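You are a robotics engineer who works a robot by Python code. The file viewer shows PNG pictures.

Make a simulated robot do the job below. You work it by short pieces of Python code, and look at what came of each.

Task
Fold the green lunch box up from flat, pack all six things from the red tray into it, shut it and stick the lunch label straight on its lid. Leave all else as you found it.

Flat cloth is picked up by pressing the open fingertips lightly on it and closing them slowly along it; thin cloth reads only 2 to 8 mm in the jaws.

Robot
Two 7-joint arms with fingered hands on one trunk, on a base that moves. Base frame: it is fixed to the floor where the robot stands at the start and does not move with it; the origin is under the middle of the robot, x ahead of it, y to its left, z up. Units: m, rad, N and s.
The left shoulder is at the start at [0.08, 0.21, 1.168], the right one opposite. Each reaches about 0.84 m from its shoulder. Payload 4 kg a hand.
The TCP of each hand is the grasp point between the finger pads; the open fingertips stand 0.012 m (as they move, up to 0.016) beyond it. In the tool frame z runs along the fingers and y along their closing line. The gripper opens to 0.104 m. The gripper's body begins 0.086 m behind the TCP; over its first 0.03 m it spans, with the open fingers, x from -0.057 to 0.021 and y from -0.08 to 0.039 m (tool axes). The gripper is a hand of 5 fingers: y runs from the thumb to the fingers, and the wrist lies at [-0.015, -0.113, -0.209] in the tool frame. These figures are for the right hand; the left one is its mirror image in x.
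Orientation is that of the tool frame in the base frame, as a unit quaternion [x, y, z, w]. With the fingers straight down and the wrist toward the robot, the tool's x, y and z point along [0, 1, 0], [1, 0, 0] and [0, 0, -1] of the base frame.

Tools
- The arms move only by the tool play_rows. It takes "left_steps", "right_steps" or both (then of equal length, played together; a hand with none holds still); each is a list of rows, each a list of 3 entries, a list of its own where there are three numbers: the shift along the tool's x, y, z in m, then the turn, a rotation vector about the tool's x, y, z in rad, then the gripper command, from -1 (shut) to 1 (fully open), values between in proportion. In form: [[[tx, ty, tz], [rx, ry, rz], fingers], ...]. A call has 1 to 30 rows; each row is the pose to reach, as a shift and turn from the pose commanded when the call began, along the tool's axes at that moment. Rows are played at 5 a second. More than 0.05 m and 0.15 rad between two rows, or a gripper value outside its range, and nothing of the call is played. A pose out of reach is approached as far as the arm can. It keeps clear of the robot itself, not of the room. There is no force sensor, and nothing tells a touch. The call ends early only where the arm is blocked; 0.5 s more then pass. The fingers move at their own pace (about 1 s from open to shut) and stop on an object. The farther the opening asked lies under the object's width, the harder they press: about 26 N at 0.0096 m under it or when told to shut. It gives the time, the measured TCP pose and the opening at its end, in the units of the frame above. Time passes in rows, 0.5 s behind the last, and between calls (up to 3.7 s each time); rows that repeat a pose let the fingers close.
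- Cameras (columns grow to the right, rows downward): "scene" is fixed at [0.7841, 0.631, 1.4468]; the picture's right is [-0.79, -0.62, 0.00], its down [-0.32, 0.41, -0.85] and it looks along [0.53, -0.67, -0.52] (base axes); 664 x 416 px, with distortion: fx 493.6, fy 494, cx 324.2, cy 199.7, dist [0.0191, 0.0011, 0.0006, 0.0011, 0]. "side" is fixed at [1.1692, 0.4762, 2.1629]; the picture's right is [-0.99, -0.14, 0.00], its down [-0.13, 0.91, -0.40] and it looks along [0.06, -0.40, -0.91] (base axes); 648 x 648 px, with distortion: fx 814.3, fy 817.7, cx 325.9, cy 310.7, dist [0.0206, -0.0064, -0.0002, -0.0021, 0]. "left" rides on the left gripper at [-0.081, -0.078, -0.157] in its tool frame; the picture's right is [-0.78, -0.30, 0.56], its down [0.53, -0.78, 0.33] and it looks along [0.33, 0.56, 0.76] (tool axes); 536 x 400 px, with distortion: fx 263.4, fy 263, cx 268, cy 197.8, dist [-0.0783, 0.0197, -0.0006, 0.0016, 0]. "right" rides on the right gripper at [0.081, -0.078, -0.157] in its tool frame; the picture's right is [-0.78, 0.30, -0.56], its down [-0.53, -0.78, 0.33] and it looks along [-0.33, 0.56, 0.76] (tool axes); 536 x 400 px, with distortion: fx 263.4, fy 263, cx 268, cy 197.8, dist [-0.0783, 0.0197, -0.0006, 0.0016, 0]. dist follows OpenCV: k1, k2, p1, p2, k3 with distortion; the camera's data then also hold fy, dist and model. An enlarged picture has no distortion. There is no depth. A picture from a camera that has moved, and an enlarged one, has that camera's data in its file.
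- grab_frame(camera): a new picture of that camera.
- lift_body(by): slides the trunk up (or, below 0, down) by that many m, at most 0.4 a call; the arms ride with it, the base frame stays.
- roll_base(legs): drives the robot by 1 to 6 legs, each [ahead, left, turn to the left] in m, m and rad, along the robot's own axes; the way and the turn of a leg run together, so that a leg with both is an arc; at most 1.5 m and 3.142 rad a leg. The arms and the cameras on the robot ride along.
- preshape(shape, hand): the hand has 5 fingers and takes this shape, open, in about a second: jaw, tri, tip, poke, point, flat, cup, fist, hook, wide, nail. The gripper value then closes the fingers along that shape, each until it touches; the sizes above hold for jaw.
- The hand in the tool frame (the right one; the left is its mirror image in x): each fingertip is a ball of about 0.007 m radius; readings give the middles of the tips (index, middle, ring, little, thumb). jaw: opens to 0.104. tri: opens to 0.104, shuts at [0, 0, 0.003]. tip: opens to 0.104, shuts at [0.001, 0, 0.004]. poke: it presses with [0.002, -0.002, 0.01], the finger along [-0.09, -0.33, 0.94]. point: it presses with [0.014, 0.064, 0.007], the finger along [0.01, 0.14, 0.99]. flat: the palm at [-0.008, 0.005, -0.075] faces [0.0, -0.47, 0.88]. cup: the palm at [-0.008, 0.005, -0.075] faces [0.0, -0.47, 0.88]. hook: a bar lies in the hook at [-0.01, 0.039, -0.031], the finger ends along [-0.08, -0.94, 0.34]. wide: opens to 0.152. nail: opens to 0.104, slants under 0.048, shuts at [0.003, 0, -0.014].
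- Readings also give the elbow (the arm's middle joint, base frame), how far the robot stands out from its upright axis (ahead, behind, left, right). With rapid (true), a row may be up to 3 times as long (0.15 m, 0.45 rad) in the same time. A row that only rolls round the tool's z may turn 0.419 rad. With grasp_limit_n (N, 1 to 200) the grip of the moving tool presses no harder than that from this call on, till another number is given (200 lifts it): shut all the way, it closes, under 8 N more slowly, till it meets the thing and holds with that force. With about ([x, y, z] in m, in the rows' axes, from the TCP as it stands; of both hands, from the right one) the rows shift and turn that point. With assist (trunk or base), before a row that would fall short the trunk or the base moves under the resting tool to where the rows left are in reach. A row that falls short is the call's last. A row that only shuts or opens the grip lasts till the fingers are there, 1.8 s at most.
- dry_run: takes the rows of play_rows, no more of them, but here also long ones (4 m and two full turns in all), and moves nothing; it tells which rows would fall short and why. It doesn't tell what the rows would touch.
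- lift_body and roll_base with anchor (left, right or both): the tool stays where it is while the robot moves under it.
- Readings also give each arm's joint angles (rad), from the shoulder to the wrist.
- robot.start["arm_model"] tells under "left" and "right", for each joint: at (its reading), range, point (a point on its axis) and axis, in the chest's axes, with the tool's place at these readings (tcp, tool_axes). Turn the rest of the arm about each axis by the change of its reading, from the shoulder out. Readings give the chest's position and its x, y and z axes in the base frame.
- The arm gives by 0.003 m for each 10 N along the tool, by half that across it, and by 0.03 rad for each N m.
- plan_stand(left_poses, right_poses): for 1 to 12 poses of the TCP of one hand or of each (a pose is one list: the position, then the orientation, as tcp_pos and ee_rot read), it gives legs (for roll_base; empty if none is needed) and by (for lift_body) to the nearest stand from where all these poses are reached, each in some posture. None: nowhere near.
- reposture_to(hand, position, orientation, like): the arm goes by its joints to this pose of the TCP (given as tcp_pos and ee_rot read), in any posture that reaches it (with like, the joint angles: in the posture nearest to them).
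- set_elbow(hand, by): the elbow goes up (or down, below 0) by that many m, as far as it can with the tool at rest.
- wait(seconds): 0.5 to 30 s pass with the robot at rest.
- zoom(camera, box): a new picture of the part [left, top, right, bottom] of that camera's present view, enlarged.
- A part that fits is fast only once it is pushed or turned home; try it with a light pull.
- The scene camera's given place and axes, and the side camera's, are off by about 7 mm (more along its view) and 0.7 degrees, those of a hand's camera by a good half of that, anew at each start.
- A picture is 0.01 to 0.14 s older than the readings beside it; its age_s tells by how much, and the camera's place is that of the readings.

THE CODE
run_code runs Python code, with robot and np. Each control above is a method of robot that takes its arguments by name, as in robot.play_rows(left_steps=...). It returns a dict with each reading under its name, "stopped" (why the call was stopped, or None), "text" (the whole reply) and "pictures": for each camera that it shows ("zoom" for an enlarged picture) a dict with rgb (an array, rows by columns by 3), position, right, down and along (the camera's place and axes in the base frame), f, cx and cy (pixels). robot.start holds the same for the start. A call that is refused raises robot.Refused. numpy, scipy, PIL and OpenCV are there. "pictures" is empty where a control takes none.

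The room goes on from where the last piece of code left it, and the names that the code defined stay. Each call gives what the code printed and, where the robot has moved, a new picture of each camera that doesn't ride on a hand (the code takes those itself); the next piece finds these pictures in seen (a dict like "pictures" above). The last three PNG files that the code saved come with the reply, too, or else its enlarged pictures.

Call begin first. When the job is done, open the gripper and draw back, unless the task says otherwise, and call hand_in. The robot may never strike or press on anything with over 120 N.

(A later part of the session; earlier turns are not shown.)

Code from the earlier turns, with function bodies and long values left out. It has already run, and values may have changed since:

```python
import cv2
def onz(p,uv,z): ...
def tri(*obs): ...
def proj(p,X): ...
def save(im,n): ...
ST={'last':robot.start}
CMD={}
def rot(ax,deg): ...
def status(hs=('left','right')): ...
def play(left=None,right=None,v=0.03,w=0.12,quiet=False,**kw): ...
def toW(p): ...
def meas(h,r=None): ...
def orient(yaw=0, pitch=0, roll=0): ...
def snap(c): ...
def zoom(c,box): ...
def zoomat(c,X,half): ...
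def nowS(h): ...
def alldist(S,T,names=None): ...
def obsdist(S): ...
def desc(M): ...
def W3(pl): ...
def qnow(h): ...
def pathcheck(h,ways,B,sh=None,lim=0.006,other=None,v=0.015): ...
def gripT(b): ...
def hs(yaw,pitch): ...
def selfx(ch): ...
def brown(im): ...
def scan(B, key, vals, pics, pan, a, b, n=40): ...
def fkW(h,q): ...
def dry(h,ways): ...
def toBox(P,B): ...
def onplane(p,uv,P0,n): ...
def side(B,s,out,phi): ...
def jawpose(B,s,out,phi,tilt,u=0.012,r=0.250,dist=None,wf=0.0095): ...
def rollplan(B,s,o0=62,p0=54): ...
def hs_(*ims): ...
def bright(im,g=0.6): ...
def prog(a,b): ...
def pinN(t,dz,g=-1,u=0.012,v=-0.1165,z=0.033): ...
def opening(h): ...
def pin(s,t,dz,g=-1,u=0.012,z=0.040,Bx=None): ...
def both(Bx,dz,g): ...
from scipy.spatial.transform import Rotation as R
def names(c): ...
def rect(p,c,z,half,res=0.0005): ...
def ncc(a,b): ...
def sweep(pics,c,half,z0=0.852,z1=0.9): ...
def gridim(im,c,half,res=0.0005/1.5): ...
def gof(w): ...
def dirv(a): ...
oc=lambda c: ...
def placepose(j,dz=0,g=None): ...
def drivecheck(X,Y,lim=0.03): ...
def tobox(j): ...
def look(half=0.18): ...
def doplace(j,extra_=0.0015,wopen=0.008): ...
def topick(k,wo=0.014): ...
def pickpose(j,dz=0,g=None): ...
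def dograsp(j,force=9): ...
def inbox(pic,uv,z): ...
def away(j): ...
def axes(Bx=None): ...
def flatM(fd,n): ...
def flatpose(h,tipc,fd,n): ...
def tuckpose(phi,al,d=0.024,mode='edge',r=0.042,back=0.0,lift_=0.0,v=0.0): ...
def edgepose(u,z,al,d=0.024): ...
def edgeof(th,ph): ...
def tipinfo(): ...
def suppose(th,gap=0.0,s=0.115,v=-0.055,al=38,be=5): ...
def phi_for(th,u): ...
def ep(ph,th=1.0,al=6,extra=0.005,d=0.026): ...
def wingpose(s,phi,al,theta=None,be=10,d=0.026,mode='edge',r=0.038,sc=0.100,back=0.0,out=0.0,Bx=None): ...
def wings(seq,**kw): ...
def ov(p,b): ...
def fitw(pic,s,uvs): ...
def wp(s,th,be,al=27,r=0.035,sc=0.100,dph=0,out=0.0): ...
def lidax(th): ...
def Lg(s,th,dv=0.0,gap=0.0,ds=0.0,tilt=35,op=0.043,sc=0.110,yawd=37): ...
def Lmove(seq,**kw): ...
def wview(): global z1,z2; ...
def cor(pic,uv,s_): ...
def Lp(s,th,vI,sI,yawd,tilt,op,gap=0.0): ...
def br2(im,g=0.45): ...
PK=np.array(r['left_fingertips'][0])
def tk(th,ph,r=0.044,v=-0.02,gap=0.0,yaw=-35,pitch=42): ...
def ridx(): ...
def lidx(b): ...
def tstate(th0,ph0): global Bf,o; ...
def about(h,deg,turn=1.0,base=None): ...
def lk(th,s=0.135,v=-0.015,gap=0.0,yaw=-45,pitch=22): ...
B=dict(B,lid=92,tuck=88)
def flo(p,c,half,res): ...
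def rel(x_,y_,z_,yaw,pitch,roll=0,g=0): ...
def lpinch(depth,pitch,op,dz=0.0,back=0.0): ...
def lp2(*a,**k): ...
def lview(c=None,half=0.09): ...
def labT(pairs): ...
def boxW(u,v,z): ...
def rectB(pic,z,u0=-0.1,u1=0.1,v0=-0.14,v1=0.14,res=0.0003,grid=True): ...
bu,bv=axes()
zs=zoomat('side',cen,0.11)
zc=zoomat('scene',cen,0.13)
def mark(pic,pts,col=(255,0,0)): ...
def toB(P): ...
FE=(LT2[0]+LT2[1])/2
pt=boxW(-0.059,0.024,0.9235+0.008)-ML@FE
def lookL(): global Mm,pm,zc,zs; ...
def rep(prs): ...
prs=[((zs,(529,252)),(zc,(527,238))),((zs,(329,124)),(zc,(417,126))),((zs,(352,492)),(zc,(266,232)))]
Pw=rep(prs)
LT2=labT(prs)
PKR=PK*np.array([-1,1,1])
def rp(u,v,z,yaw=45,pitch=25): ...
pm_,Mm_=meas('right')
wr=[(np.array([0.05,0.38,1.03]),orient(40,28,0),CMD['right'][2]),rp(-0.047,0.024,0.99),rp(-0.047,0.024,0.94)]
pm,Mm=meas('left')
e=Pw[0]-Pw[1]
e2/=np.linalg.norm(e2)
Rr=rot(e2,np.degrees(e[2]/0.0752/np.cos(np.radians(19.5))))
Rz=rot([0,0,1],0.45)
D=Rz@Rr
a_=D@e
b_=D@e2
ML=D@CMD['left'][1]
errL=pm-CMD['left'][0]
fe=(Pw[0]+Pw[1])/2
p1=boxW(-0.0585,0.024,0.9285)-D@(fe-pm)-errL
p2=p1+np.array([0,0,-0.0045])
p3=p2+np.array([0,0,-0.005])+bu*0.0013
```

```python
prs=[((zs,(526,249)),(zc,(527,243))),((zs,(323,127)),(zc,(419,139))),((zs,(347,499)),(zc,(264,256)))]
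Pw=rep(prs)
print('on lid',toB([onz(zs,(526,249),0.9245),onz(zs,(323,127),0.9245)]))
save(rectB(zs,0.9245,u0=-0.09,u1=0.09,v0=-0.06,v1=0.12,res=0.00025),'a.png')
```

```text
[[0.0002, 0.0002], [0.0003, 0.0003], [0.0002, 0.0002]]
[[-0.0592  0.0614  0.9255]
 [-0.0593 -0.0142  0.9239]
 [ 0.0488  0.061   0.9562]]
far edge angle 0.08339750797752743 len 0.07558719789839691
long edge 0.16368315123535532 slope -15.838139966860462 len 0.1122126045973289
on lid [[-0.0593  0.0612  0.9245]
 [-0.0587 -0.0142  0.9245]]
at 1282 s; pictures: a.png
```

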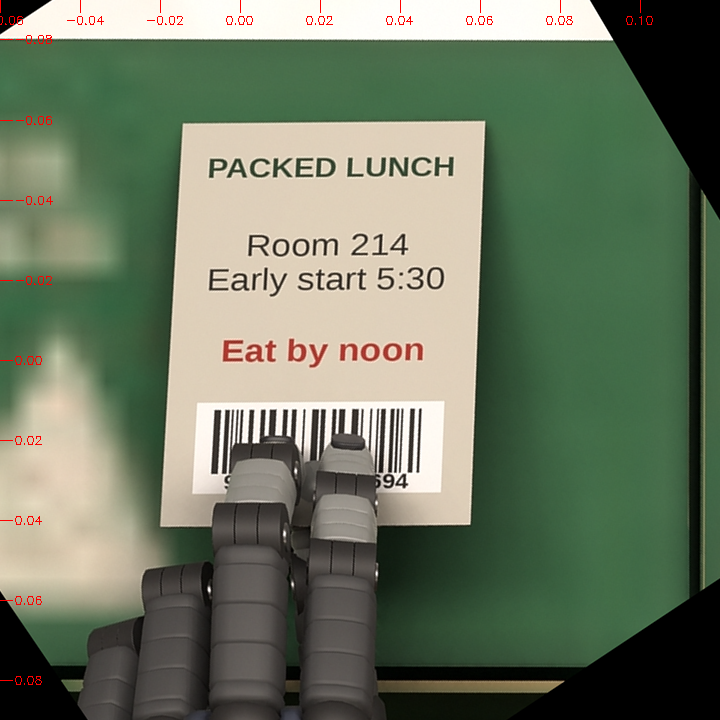

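```python
wr=[(np.array([0.05,0.38,1.03]),orient(40,28,0),1.0),rp(-0.051,0.024,0.99)]
pathcheck('right',wr+[rp(-0.051,0.024,0.927)],B,'poke',lim=0.02,other=nowS('left'))
ok=play(right=wr,v=0.025,w=0.1,quiet=True)
if ok: ok=play(right=[rp(-0.051,0.024,0.937)]*2,v=0.012)
pr,Mr=meas('right'); tipR=pr+Mr@PKR; print('tip',toB(tipR))
zs=zoomat('side',boxW(0,0.024,0.935),0.10); zc=zoomat('scene',boxW(0,0.024,0.935),0.12)
save(mark(zs,[tipR]),'a.png'); save(mark(zc,[tipR]),'b.png')
pr_=snap('right'); save(mark(pr_,[tipR,Pw[0],Pw[1]]),'c.png'); status()
```

```text
path right lid:index2@24/25+2  q_end [ 0.4  1.  -0.9  1.1  1.2 -0.8 -0.5]
right p [0.1671 0.5275 0.9459] err mm [-1.4 -1.6 -0.7] deg 0.2 open 0.0 q [ 0.37  1.03 -0.92  1.12  1.19 -0.8  -0.46]
tip [[-0.0497  0.0256  0.9428]]
left p [0.078  0.5372 0.9555] err mm [ 1.2  1.5 -0.8] deg 0.2 open 0.0 q [-0.12  0.32 -0.71  1.29 -1.96 -0.9   2.05]
right p [0.1671 0.5275 0.9459] err mm [-1.4 -1.6 -0.7] deg 0.2 open 0.0 q [ 0.37  1.03 -0.92  1.12  1.19 -0.8  -0.46]
at 1288 s; pictures: scene, side, a.png, b.png, c.png
```

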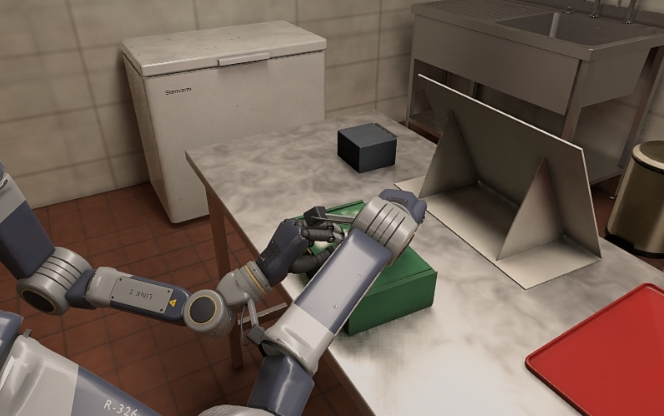

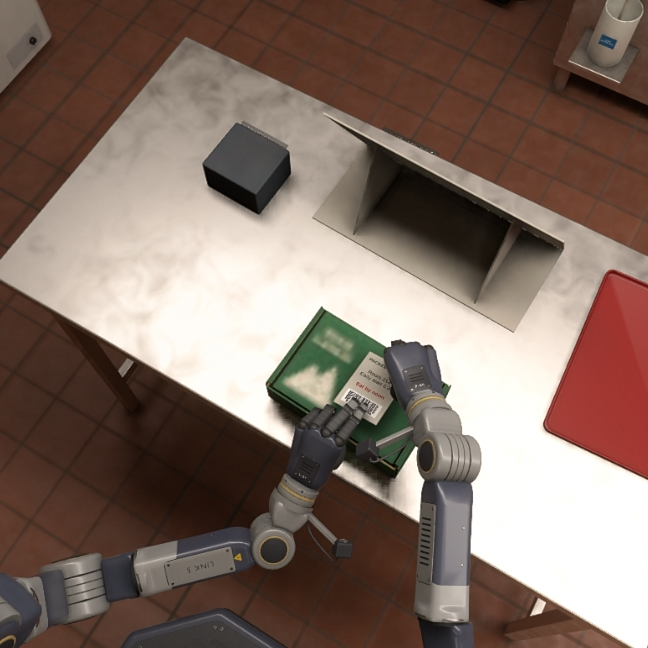

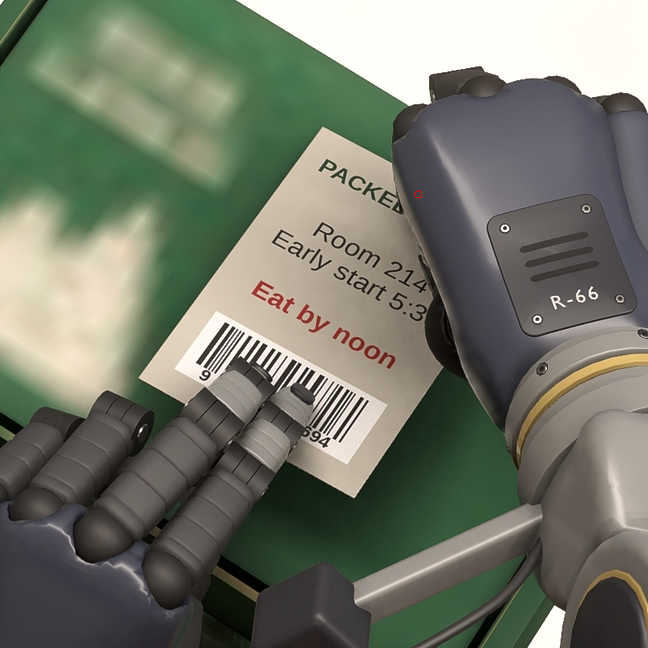

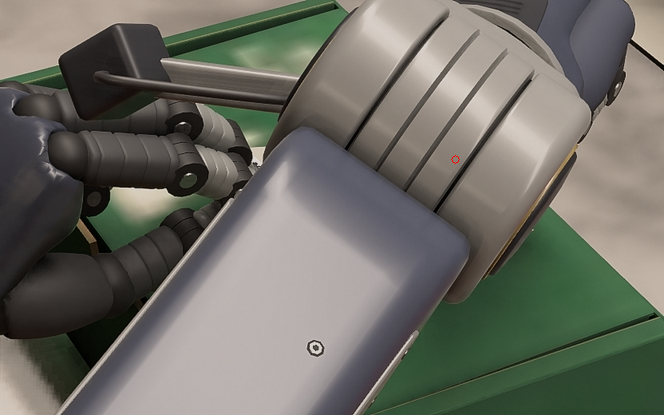

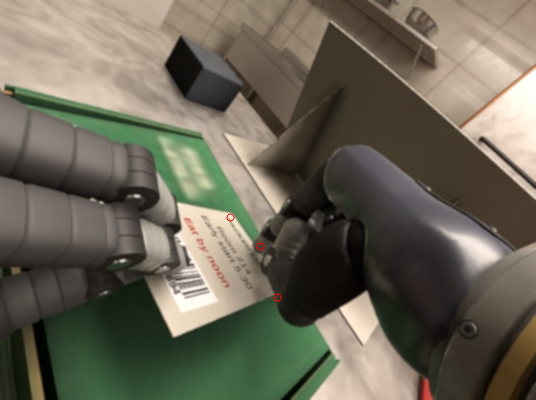

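```python
zr=zoom('right',[130,180,330,350]); zl=zoom('left',[220,170,420,320])
save(mark(zr,[tipR,Pw[0],Pw[1],Pw[2]]),'a.png'); save(mark(zl,[tipR,Pw[0],Pw[1],Pw[2]]),'b.png')
print([ (k,ST['last'][k]) for k in ST['last'] if 'left' in k and 'tips' in k])
```

```text
[('left_fingertips', [[-0.0075, 0.0036, 0.0031], [0.0072, 0.0024, 0.0027], [0.0254, -0.0043, -0.0661], [0.037, -0.0056, -0.0703], [0.0007, -0.0065, 0.0017]])]
at 1288 s; pictures: a.png, b.png
```

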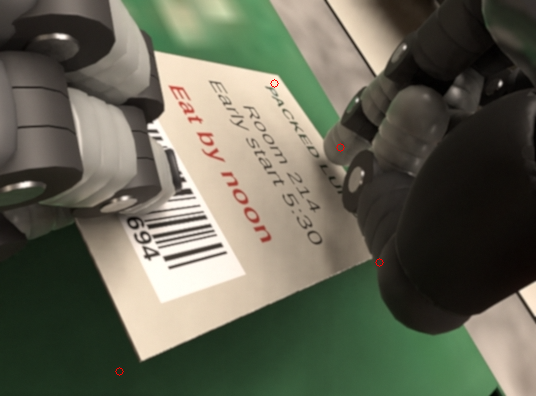

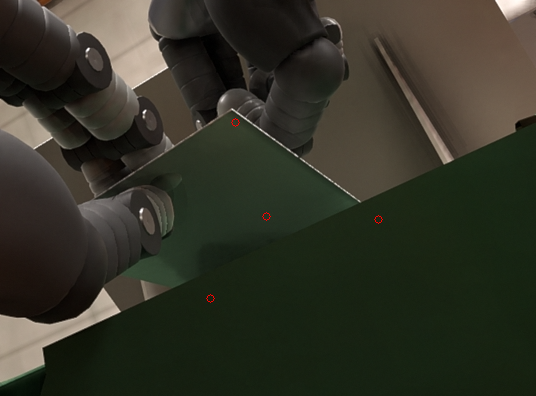

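```python
for combo in ([(zs,(356,497)),(zl,(233,109))],[(zs,(356,497)),(zr,(141,360))],[(zs,(356,497)),(zl,(233,109)),(zr,(141,360))]):
    t=tri(*combo); print(toB(t[0]),t[1])
t=tri((zs,(323,127)),(zr,(276,75))); print('far left',toB(t[0]),t[1])
# rigid card fit from the side view: far-left, near-right, near-left, with far-left on the lid
from scipy.optimize import least_squares
def card(xx):
    c=boxW(xx[0],xx[1],xx[2]); M0=np.c_[bu,bv,[0,0,1]]
    Rm=R.from_rotvec(np.array([0,0,1])*np.radians(xx[3])).as_matrix()@R.from_rotvec(bv*np.radians(-xx[4])).as_matrix()@R.from_rotvec(bu*np.radians(xx[5])).as_matrix()
    loc=np.array([[0,0.0756,0],[0,0,0],[0.1128,0.0756,0],[0.1128,0,0]])
    return c+(loc@M0.T)@Rm.T
def f_(xx):
    C=card(xx); uv=proj(zs,C)
    return np.r_[uv[1]-(323,127),uv[2]-(356,497),uv[3]-(139,379),(xx[2]-0.924)*5000]
s=least_squares(f_,[-0.059,-0.014,0.924,0,15,0]); print(np.round(s.x,4),np.round(s.fun,1)); print(toB(card(s.x)))
```

```text
[[0.048  0.0626 0.9594]] [0.0007, 0.0007]
[[0.0491 0.0629 0.9637]] [0.0008, 0.0008]
[[0.0475 0.0622 0.9597]] [0.0012, 0.0005, 0.0008]
far left [[-0.0569 -0.014   0.929 ]] [0.0006, 0.0006]
[-0.0589 -0.0144  0.924   1.0937 13.8132  5.4659] [-0.2  0.  -0.5 -0.1  0.7  0.1  0. ]
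[[-0.062   0.0609  0.931 ]
 [-0.0589 -0.0144  0.924 ]
 [ 0.0475  0.0629  0.9579]
 [ 0.0506 -0.0123  0.9509]]
at 1288 s; pictures: none, as the robot has not moved
```

```python
ax=bu*np.cos(np.radians(15))+np.array([0,0,1])*np.sin(np.radians(15))
pc,Mc,_=CMD['left']
ok=play(left=[(pc-bv*0.0018,rot(ax,-4)@Mc,-1)]*2,v=0.002,w=0.03,quiet=True)
errR=meas('right')[0]-CMD['right'][0]
def rpc(u,v,z,**k):
    p,M,g=rp(u,v,z,**k); return (p-errR,M,g)
if ok: ok=play(right=[rpc(-0.052,0.024,0.9275),rpc(-0.052,0.024,0.926),rpc(-0.052,0.024,0.926)],v=0.003)
pr,Mr=meas('right'); tipR=pr+Mr@PKR; print('tip',toB(tipR))
zs=zoomat('side',boxW(0,0.024,0.935),0.10); save(mark(zs,[tipR]),'a.png')
zr=zoom('right',[130,180,330,350]); zl=zoom('left',[220,170,420,320]); save(zr['rgb'],'b.png'); save(zl['rgb'],'c.png'); status()
```

```text
right p [0.1695 0.5274 0.937 ] err mm [-1.3 -3.2  0.6] deg 0.2 open 0.0 q [ 0.36  1.02 -0.92  1.09  1.19 -0.78 -0.48]
tip [[-0.0522  0.0257  0.9339]]
left p [0.0771 0.5385 0.9554] err mm [ 0.2  0.9 -0.9] deg 0.3 open 0.0 q [-0.08  0.3  -0.72  1.32 -2.01 -0.84  2.03]
right p [0.1695 0.5274 0.937 ] err mm [-1.3 -3.2  0.6] deg 0.2 open 0.0 q [ 0.36  1.02 -0.92  1.09  1.19 -0.78 -0.48]
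at 1290 s; pictures: scene, side, a.png, b.png, c.png
```

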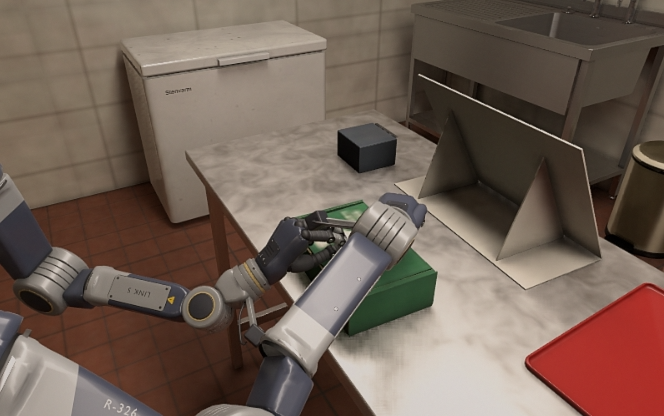

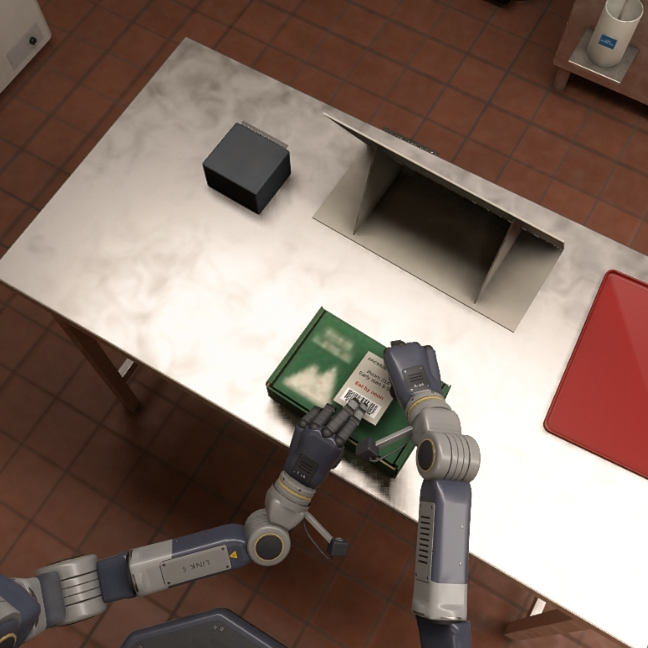

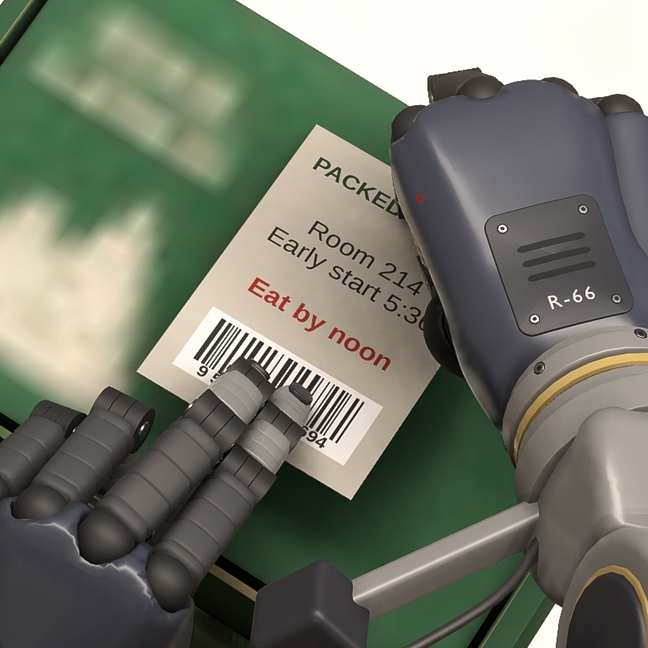

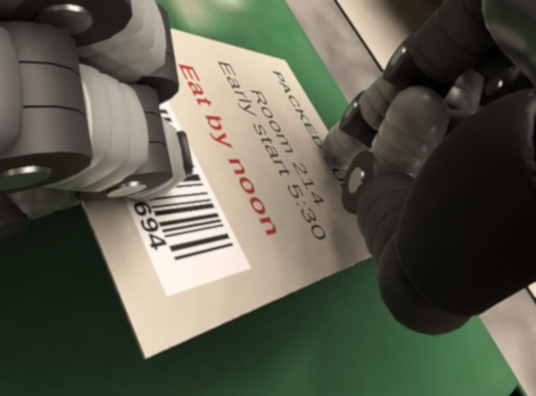

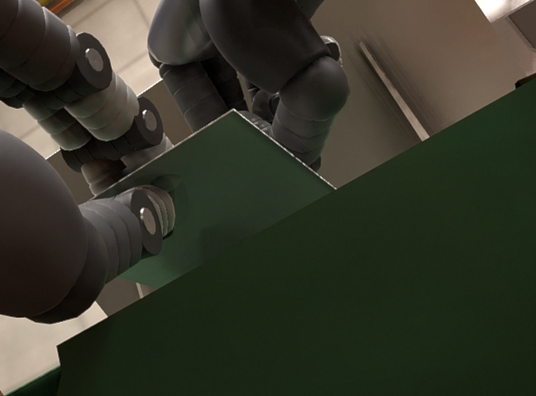

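```python
def fitc(obs,pic,z0=0.924):
    def f_(xx):
        uv=proj(pic,card(xx)); return np.r_[np.concatenate([uv[i]-o for i,o in obs.items()]),(xx[2]-z0)*5000]
    s=least_squares(f_,[-0.059,-0.014,0.924,0,15,0]); print('u,v,z,yaw,slope,roll',np.round(s.x,4),np.round(s.fun,1)); print(toB(card(s.x))); return s.x
xx=fitc({1:(316,124),2:(351,500),3:(136,371)},zs)
print([ (k,ST['last'][k]) for k in ST['last'] if 'tips' in k])
```

```text
u,v,z,yaw,slope,roll [-0.0585 -0.0168  0.924   1.553  15.6995 -0.247 ] [-0.1  0.  -0.5 -0.2  0.7  0.2  0. ]
[[-0.0605  0.0588  0.9237]
 [-0.0585 -0.0168  0.924 ]
 [ 0.0481  0.0618  0.9542]
 [ 0.05   -0.0138  0.9545]]
[('left_fingertips', [[-0.0088, 0.0027, 0.0029], [0.0072, 0.0034, 0.0023], [0.0254, -0.0043, -0.0661], [0.037, -0.0056, -0.0703], [0.0007, -0.0065, 0.0017]]), ('right_fingertips', [[0.0019, -0.0006, 0.0037], [-0.0088, -0.0042, -0.0463], [-0.0247, -0.007, -0.0548], [-0.038, -0.0082, -0.0616], [0.0056, -0.0031, -0.0408]])]
at 1290 s; pictures: none, as the robot has not moved
```

```python
pc,Mc,_=CMD['left']; pr_c,Mr_c,gr=CMD['right']
wl=(pc-bv*0.0010,rot([0,0,1],-1.5)@Mc,-1); wr_=(pr_c+bv*0.0018+np.array([0,0,-0.0003]),Mr_c,gr)
ok=play(left=[wl,wl],right=[wr_,wr_],v=0.001,w=0.01)
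zs=zoomat('side',boxW(0,0.024,0.935),0.10); save(zs['rgb'],'a.png')
def corners(pic,guess):
    g=cv2.cvtColor(pic['rgb'],cv2.COLOR_RGB2GRAY); c=np.array(guess,np.float32).reshape(-1,1,2)
    cv2.cornerSubPix(g,c,(9,9),(-1,-1),(3,50,0.01)); return c[:,0]
cs=corners(zs,[(319,126),(349,499),(134,370)]); print(cs)
xx=fitc({1:cs[0],2:cs[1],3:cs[2]},zs)
print([ (k,ST['last'][k]) for k in ST['last'] if 'tips' in k])
```

```text
left p [0.0783 0.5406 0.9572] err mm [1.4 2.1 0.9] deg 0.2 open 0.0 q [-0.04  0.29 -0.73  1.33 -2.05 -0.8   2.07]
right p [0.1695 0.5268 0.9368] err mm [-1.2 -2.   0.7] deg 0.2 open 0.0 q [ 0.36  1.02 -0.92  1.09  1.2  -0.78 -0.48]
[[316.9678 121.5434]
 [344.5299 497.3477]
 [132.0774 365.3481]]
u,v,z,yaw,slope,roll [-0.0594 -0.0169  0.924   0.5819 15.6726 -0.1264] [-0.1  0.  -0.4 -0.2  0.5  0.2  0. ]
[[-0.0601  0.0587  0.9238]
 [-0.0594 -0.0169  0.924 ]
 [ 0.0485  0.0598  0.9543]
 [ 0.0492 -0.0158  0.9545]]
[('left_fingertips', [[-0.0086, 0.0041, 0.0031], [0.0072, 0.0034, 0.0023], [0.0254, -0.0043, -0.0661], [0.037, -0.0056, -0.0703], [-0.0006, -0.0077, 0.0023]]), ('right_fingertips', [[0.0017, 0.002, 0.0039], [-0.0088, -0.0042, -0.0463], [-0.0247, -0.007, -0.0548], [-0.038, -0.0082, -0.0616], [0.0056, -0.0031, -0.0408]])]
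at 1291 s; pictures: scene, side, a.png
```

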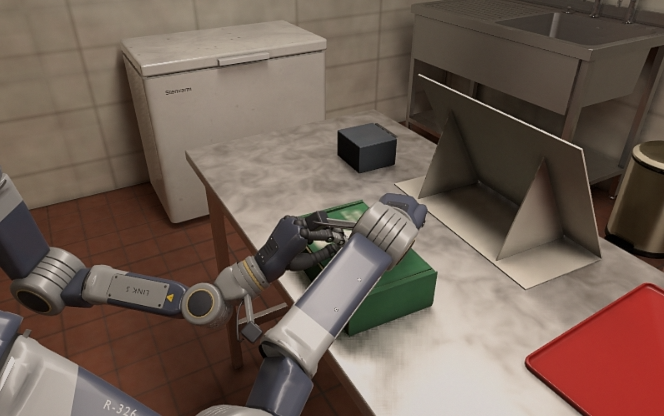

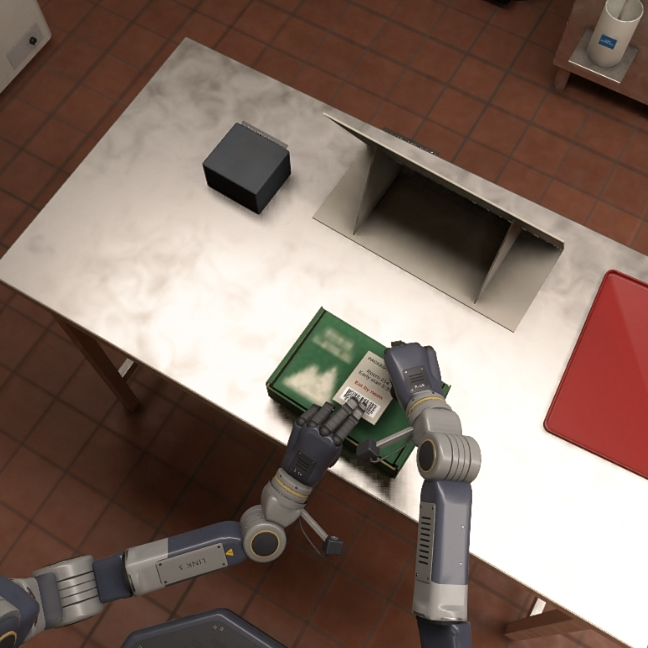

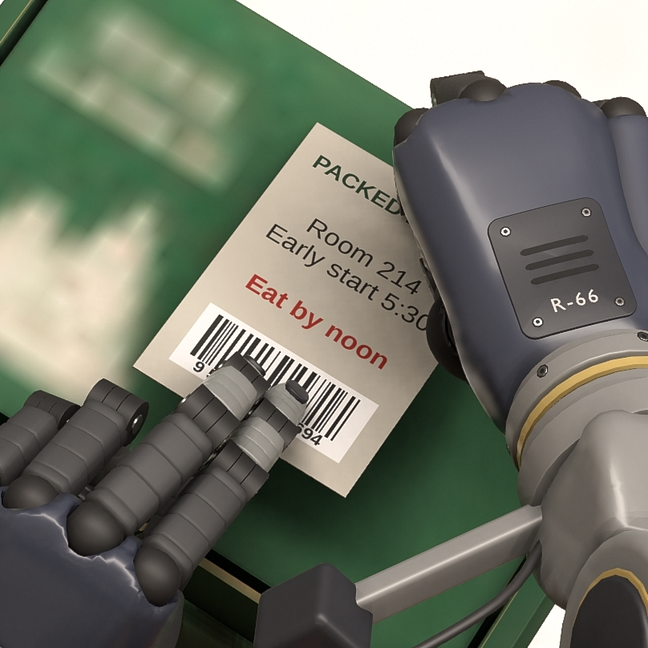

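```python
pc,Mc,_=CMD['left']; pr_c,Mr_c,gr=CMD['right']
go=gof(0.012); print(go)
pathcheck('left',[(pc+np.array([0,0,0.002]),Mc,go),(pc+np.array([0,0,0.002])+bu*0.05,Mc,go)],B,'tri',lim=0.012,other=nowS('right'))
ok=play(right=[(pr_c+np.array([0,0,-0.0017]),Mr_c,gr)]*2,v=0.001,quiet=True)
if ok: ok=play(left=[(pc+np.array([0,0,0.001]),Mc,-0.95),(pc+np.array([0,0,0.002]),Mc,go),(pc+np.array([0,0,0.002]),Mc,go),(pc+np.array([0,0,0.002]),Mc,go)])
zs=zoomat('side',boxW(0,0.024,0.935),0.10); save(zs['rgb'],'a.png')
zl=zoom('left',[220,170,420,320]); save(zl['rgb'],'b.png'); zr=zoom('right',[80,180,330,380]); save(zr['rgb'],'c.png')
status(); print([ (k,ST['last'][k]) for k in ST['last'] if 'tips' in k])
```

```text
-0.7692307692307692
path left front:thumb1@0/5+4 lid:thumb1@0/5+6 tuck:thumb1@0/5+7  q_end [-0.   0.1 -0.7  1.5 -2.1 -0.8  2. ]
left p [0.0772 0.5402 0.9573] err mm [ 0.2  1.7 -1. ] deg 0.2 open 0.0162 q [-0.04  0.29 -0.73  1.34 -2.04 -0.79  2.06]
left p [0.0772 0.5402 0.9573] err mm [ 0.2  1.7 -1. ] deg 0.2 open 0.0162 q [-0.04  0.29 -0.73  1.34 -2.04 -0.79  2.06]
right p [0.1699 0.5261 0.9358] err mm [-0.8 -2.7  1.4] deg 0.2 open 0.0 q [ 0.36  1.01 -0.92  1.09  1.2  -0.78 -0.49]
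[('left_fingertips', [[-0.0094, 0.013, 0.004], [0.0083, 0.0125, 0.004], [0.0251, -0.0059, -0.0574], [0.0367, -0.0073, -0.0644], [-0.0007, -0.0169, 0.0025]]), ('right_fingertips', [[0.0028, 0.0, 0.0024], [-0.0088, -0.0042, -0.0463], [-0.0247, -0.007, -0.0548], [-0.038, -0.0082, -0.0616], [0.0056, -0.0031, -0.0408]])]
at 1294 s; pictures: scene, side, a.png, b.png, c.png
```

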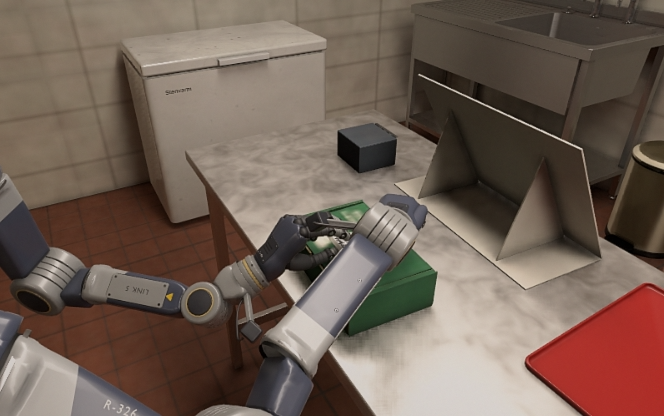

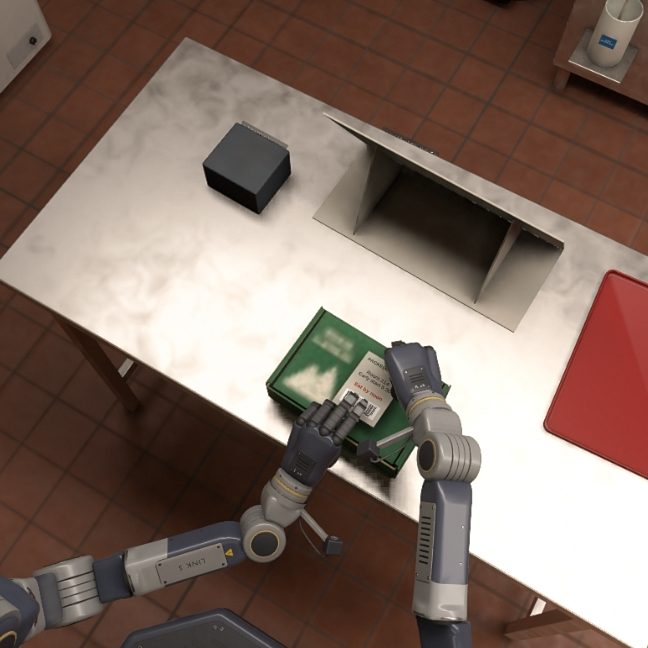

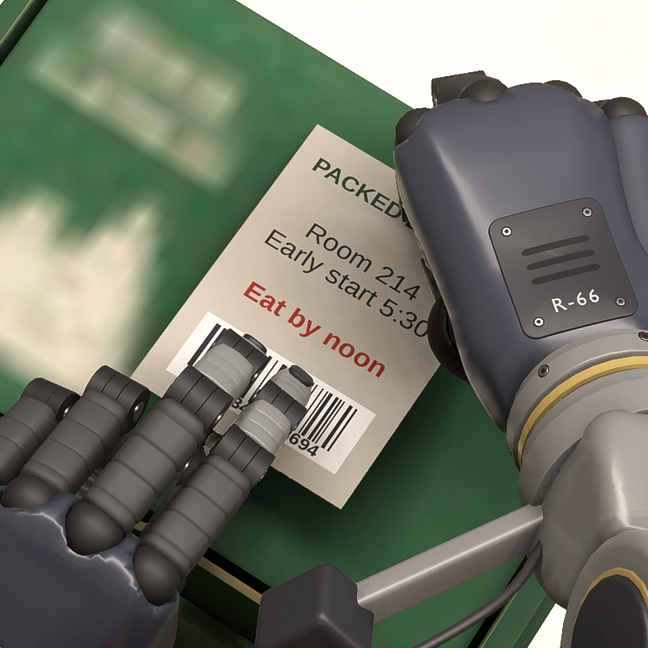

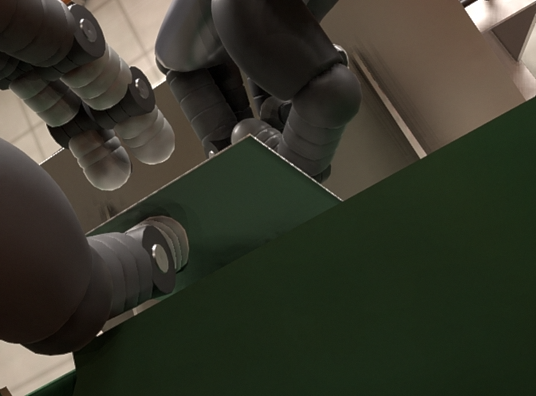

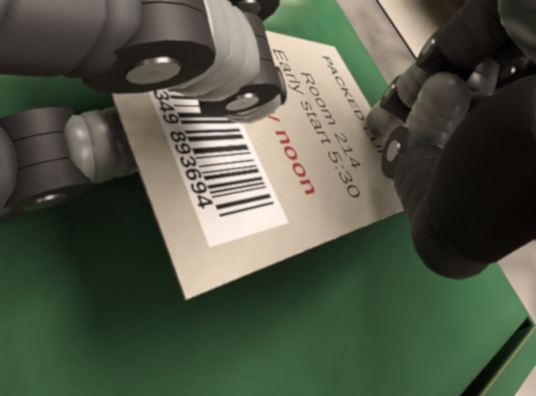

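```python
pc,Mc,gl=CMD['left']; pr_c,Mr_c,gr=CMD['right']
Z=np.array([0,0,1.0])
ok=play(right=[(pr_c-Z*0.0007,Mr_c,gr)],v=0.001,quiet=True)
if ok: ok=play(left=[(pc+bu*0.012,Mc,gl),(pc+bu*0.024,Mc,gl),(pc+bu*0.045,Mc,gl)],right=[(pr_c-Z*0.0009,Mr_c,gr),(pr_c-Z*0.0015,Mr_c,gr),(pr_c-Z*0.002,Mr_c,gr)],v=0.003)
zs=zoomat('side',boxW(0,0.024,0.935),0.10); save(rectB(zs,0.9235,u0=-0.09,u1=0.09,v0=-0.06,v1=0.12,res=0.00025),'a.png')
zr=zoom('right',[30,150,330,400]); save(zr['rgb'],'c.png')
```

```text
left p [0.0342 0.5415 0.9578] err mm [ 2.1  0.6 -0.5] deg 0.3 open 0.0149 q [-0.01  0.14 -0.75  1.47 -2.12 -0.79  2.04]
right p [0.1689 0.525  0.933 ] err mm [-1.9 -3.8  0.6] deg 0.2 open 0.0 q [ 0.36  1.01 -0.92  1.09  1.2  -0.78 -0.5 ]
at 1299 s; pictures: scene, side, a.png, c.png
```

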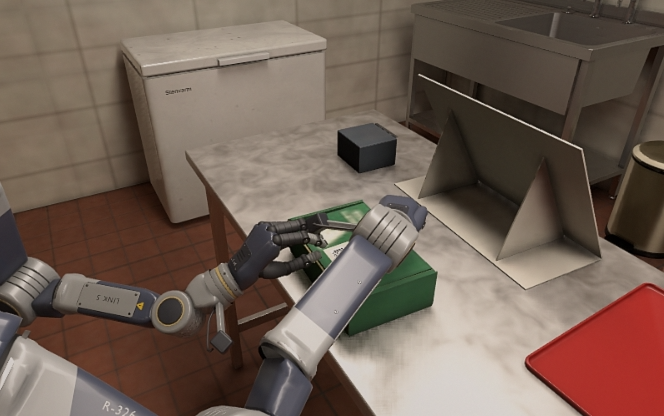

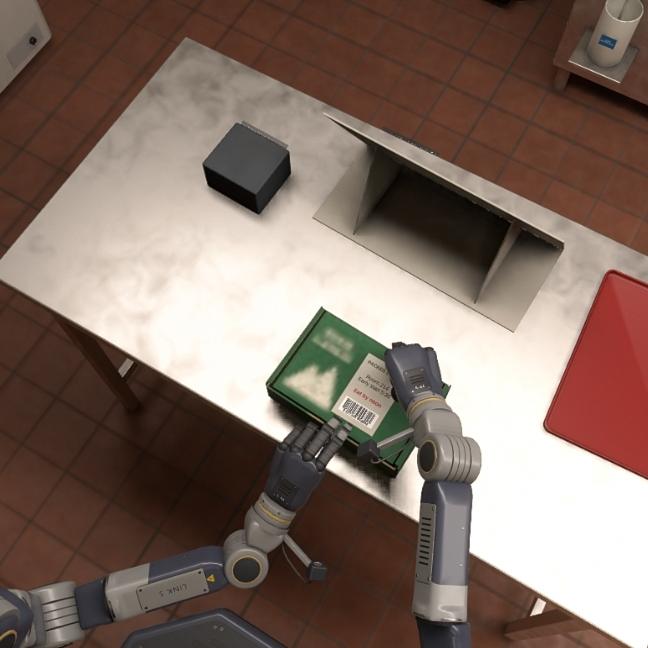

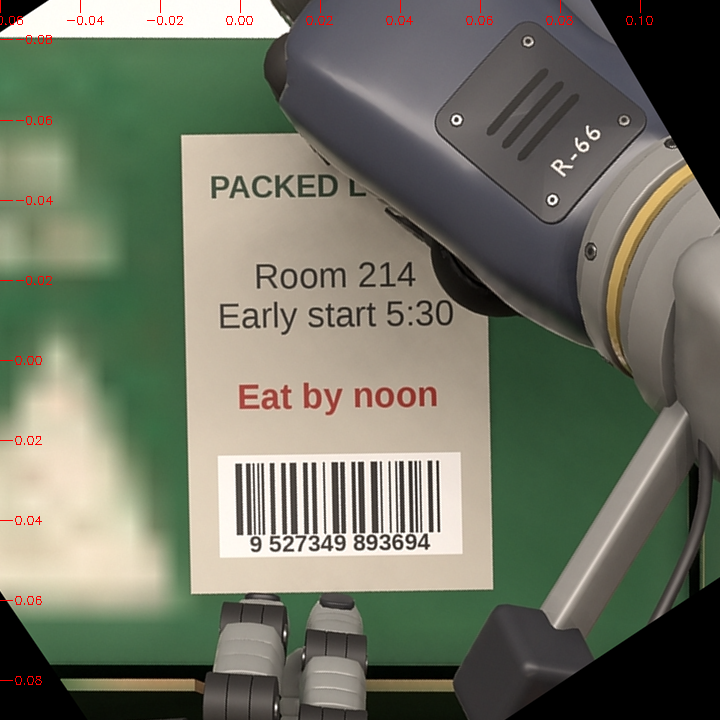

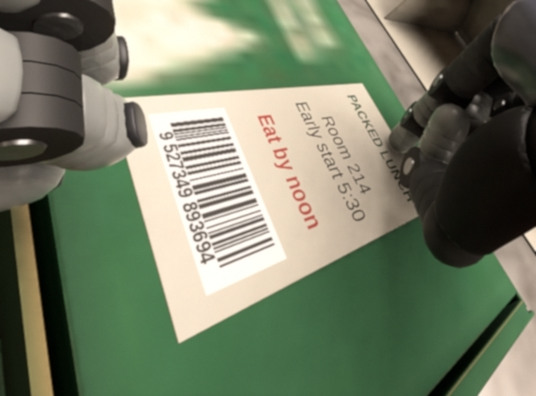

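```python
pc,Mc,gl=CMD['left']
wl=[(pc+bu*0.04+Z*0.02,Mc,gl),(np.array([-0.04,0.70,1.03]),orient(-15,60,0),0.0)]
pathcheck('left',wl,B,'tri',lim=0.012,other=nowS('right'))
ok=play(left=wl,v=0.02,w=0.08,quiet=True)
def tipz():
    pr,Mr=meas('right'); tp=np.array(ST['last']['right_fingertips'][0]); return toB(pr+Mr@tp)[0],np.round((pr-CMD['right'][0])*1000,1)
print('pinned',tipz())
if ok: ok=play(right=[rpc(-0.051,0.024,0.935),rpc(0.0,0.024,0.935),rpc(0.0,0.024,0.928)],v=0.008,quiet=True)
print('above',tipz())
for zz in (0.9235,0.9215,0.9195):
    if ok: ok=play(right=[rpc(0.0,0.024,zz)]*2,v=0.002,quiet=True); print(zz,tipz())
zl=snap('left'); save(zl['rgb'],'a.png')
zr=zoom('right',[30,150,330,400]); save(zr['rgb'],'c.png')
zs=zoomat('side',boxW(0,0.0,0.923),0.16); save(rectB(zs,0.923),'b.png')
```

```text
path left clear  q_end [-1.3 -0.5  1.   2.3 -0.3 -0.3  0.7]
pinned (array([-0.0518,  0.0264,  0.9323]), array([-1. , -1.7,  3.8]))
above (array([0.0007, 0.026 , 0.9352]), array([-0. , -3.6,  0.1]))
0.9235 (array([0.0011, 0.0243, 0.9307]), array([-0.4, -2. ,  0.1]))
0.9215 (array([0.0012, 0.0239, 0.9297]), array([-0.4, -1.5,  1.1]))
0.9195 (array([-0.0011,  0.024 ,  0.9305]), array([-0.3, -1.7,  2.8]))
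at 1306 s; pictures: scene, side, a.png, c.png, b.png
```

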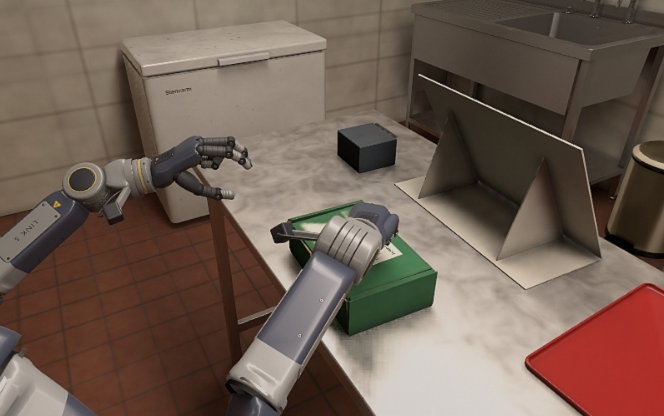

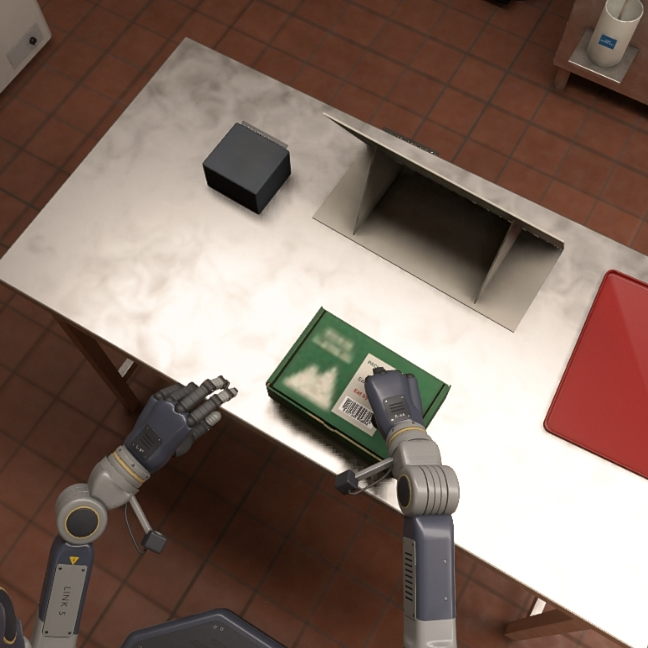

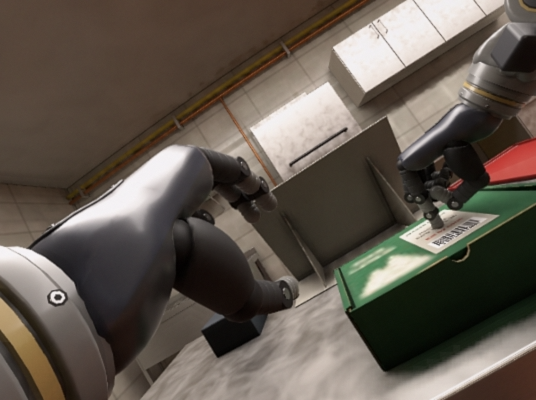

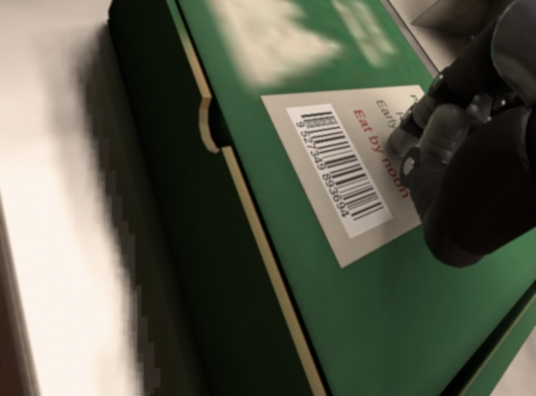

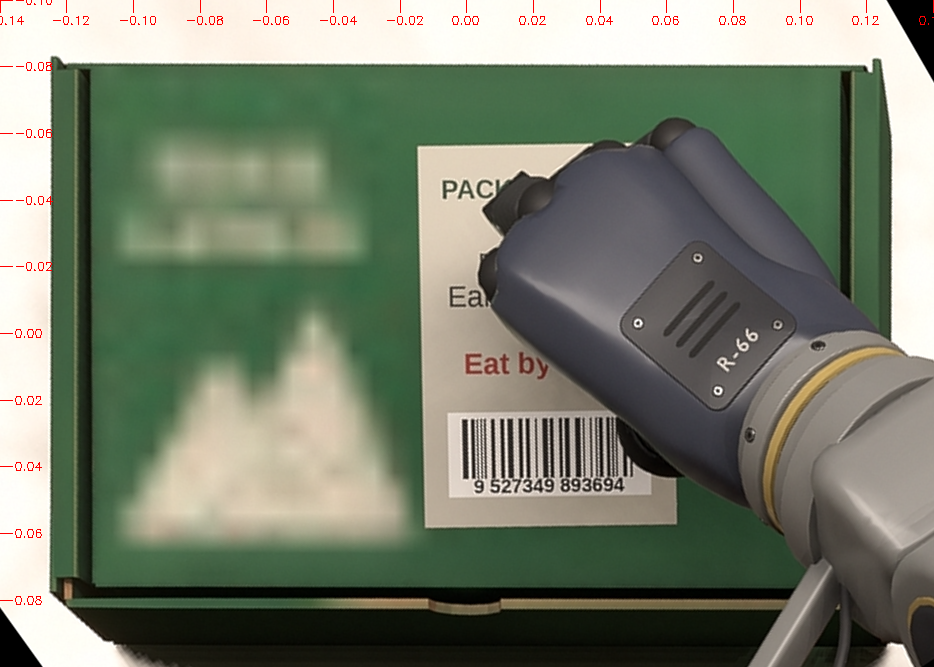

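```python
pts=[(0.0,0.051),(-0.044,0.050),(-0.044,0.024),(-0.044,-0.002),(0.0,-0.001),(0.045,0.0),(0.045,0.025),(0.045,0.051),(0.022,0.024),(-0.022,0.024)]
ztop=lambda u: 0.9234-0.02*u
pathcheck('right',[rpc(u,v,0.935) for u,v in pts],B,'poke',lim=0.008,other=nowS('left'))
prev=(0.0,0.024); ok=True
for u,v in pts:
    if not ok: break
    ok=play(right=[rpc(prev[0],prev[1],0.933),rpc(u,v,0.933),rpc(u,v,ztop(u)+0.003)],v=0.012,quiet=True)
    if ok: ok=play(right=[rpc(u,v,ztop(u)-0.0035)]*3,v=0.003,quiet=True)
    print((u,v),tipz()); prev=(u,v)
if ok: ok=play(right=[rpc(prev[0],prev[1],0.96),(np.array([0.02,0.30,1.04]),orient(35,30,0),1.0)],v=0.02,w=0.08)
zs=zoomat('side',boxW(0,0.0,0.923),0.16); save(rectB(zs,0.923),'a.png')
zc=zoomat('scene',boxW(0,0.0,0.90),0.19); save(zc['rgb'],'b.png')
```

```text
path right lid:index2@0/27+1  q_end [ 0.4  1.  -0.9  1.2  1.1 -0.8 -0.4]
(0.0, 0.051) (array([-0.0005,  0.0519,  0.9294]), array([-1.1, -2.2,  1.3]))
(-0.044, 0.05) (array([-0.0452,  0.0513,  0.9317]), array([-0.2, -2.6,  2.9]))
(-0.044, 0.024) (array([-0.0441,  0.0252,  0.9309]), array([-0.6, -1.9,  1.8]))
(-0.044, -0.002) (array([-0.0449, -0.0016,  0.9314]), array([-0.5, -1.2,  2. ]))
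(0.0, -0.001) (array([ 0.0007, -0.0008,  0.9306]), array([-1.3, -1.5,  2.6]))
(0.045, 0.0) (array([ 0.0418, -0.0038,  0.9294]), array([0. , 0.4, 2.2]))
(0.045, 0.025) (array([0.0452, 0.0249, 0.9286]), array([-1.1, -1.6,  0.9]))
(0.045, 0.051) (array([0.0443, 0.0515, 0.9285]), array([-0.8, -1.6,  1.3]))
(0.022, 0.024) (array([0.0207, 0.0247, 0.9303]), array([-0.2, -1.8,  2.6]))
(-0.022, 0.024) (array([-0.0228,  0.0235,  0.9297]), array([-0.7, -1.5,  1.8]))
right p [0.0181 0.2982 1.0408] err mm [-1.9 -1.8  0.8] deg 0.2 open 0.0 q [ 1.14  0.86 -0.82  1.77  1.35 -1.21 -0.45]
at 1340 s; pictures: scene, side, a.png, b.png
```

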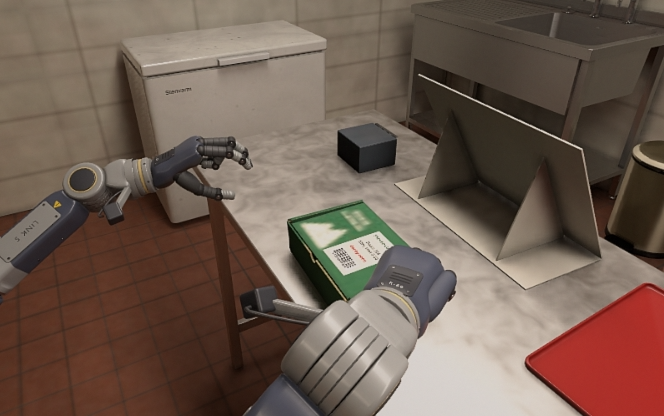

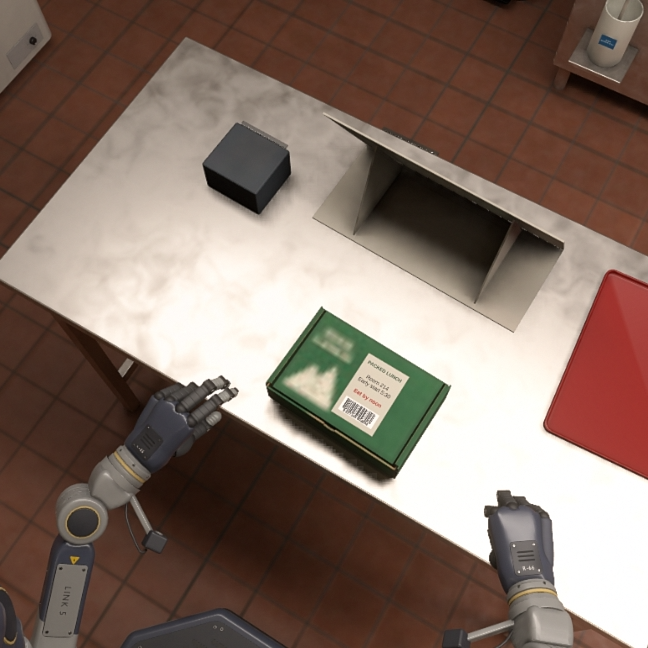

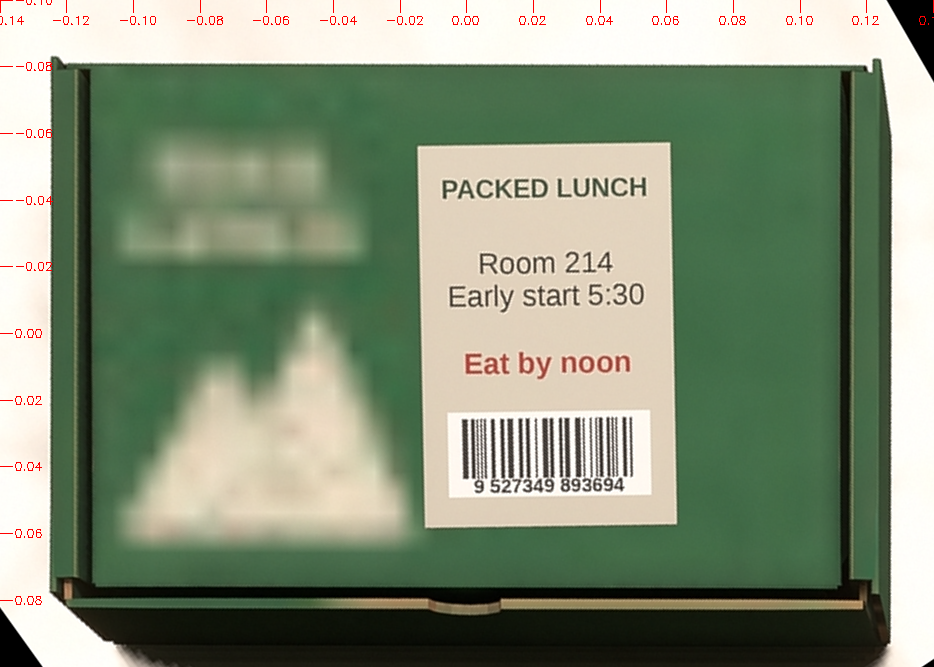

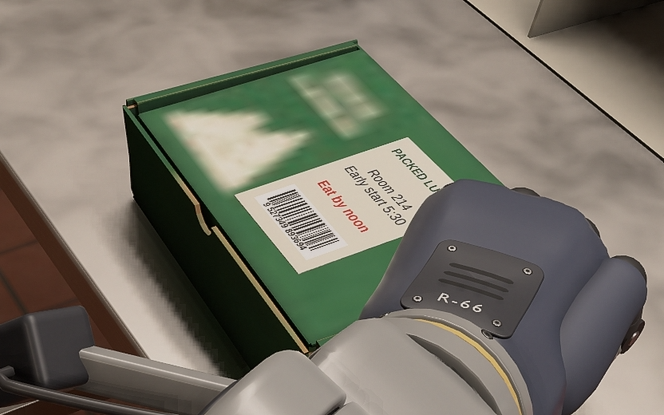

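```python
def labcorn():
    z=zoomat('side',boxW(0,0.024,0.923),0.10)
    g=proj(z,[boxW(-0.057,0.0612,0.923),boxW(-0.056,-0.0146,0.923),boxW(0.0572,0.063,0.923),boxW(0.058,-0.0123,0.923)])
    c=corners(z,g); P=toB([onz(z,tuple(k),0.923) for k in c]); return P[:,:2]
c0=labcorn(); print(c0)
u,v=0.045,0.045
ok=play(right=[(np.array([0.06,0.45,1.0]),orient(45,25,0),1.0),rpc(u,v,0.945),rpc(u,v,ztop(u)+0.003)],v=0.02,w=0.08,quiet=True)
if ok: ok=play(right=[rpc(u,v,ztop(u)-0.002)]*2,v=0.002,quiet=True); print(tipz())
if ok: ok=play(right=[rpc(u,v-0.005,ztop(u)-0.002)]*2,v=0.001,quiet=True); print(tipz())
if ok: ok=play(right=[rpc(u,v-0.005,0.96),(np.array([-0.04,0.30,1.04]),orient(35,30,0),1.0)],v=0.02,w=0.08)
c1=labcorn(); print(c1, np.round((c1-c0)*1000,1))
zs=zoomat('side',boxW(0,0.0,0.923),0.16); save(rectB(zs,0.923),'a.png')
```

```text
[[-0.0571  0.0613]
 [-0.0562 -0.0145]
 [ 0.0574  0.0632]
 [ 0.0583 -0.0124]]
(array([0.0438, 0.045 , 0.93  ]), array([-0.3, -2. ,  2. ]))
(array([0.0457, 0.0415, 0.9286]), array([-0.6, -1.9,  0.5]))
right p [-0.042   0.3002  1.0399] err mm [-2.   0.2 -0.1] deg 0.1 open 0.0 q [ 1.3   0.76 -0.84  1.97  1.38 -1.31 -0.43]
[[-0.0571  0.0613]
 [-0.0562 -0.0145]
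 [ 0.0574  0.0632]
 [ 0.0583 -0.0124]] [[0. 0.]
 [0. 0.]
 [0. 0.]
 [0. 0.]]
at 1349 s; pictures: scene, side, a.png
```

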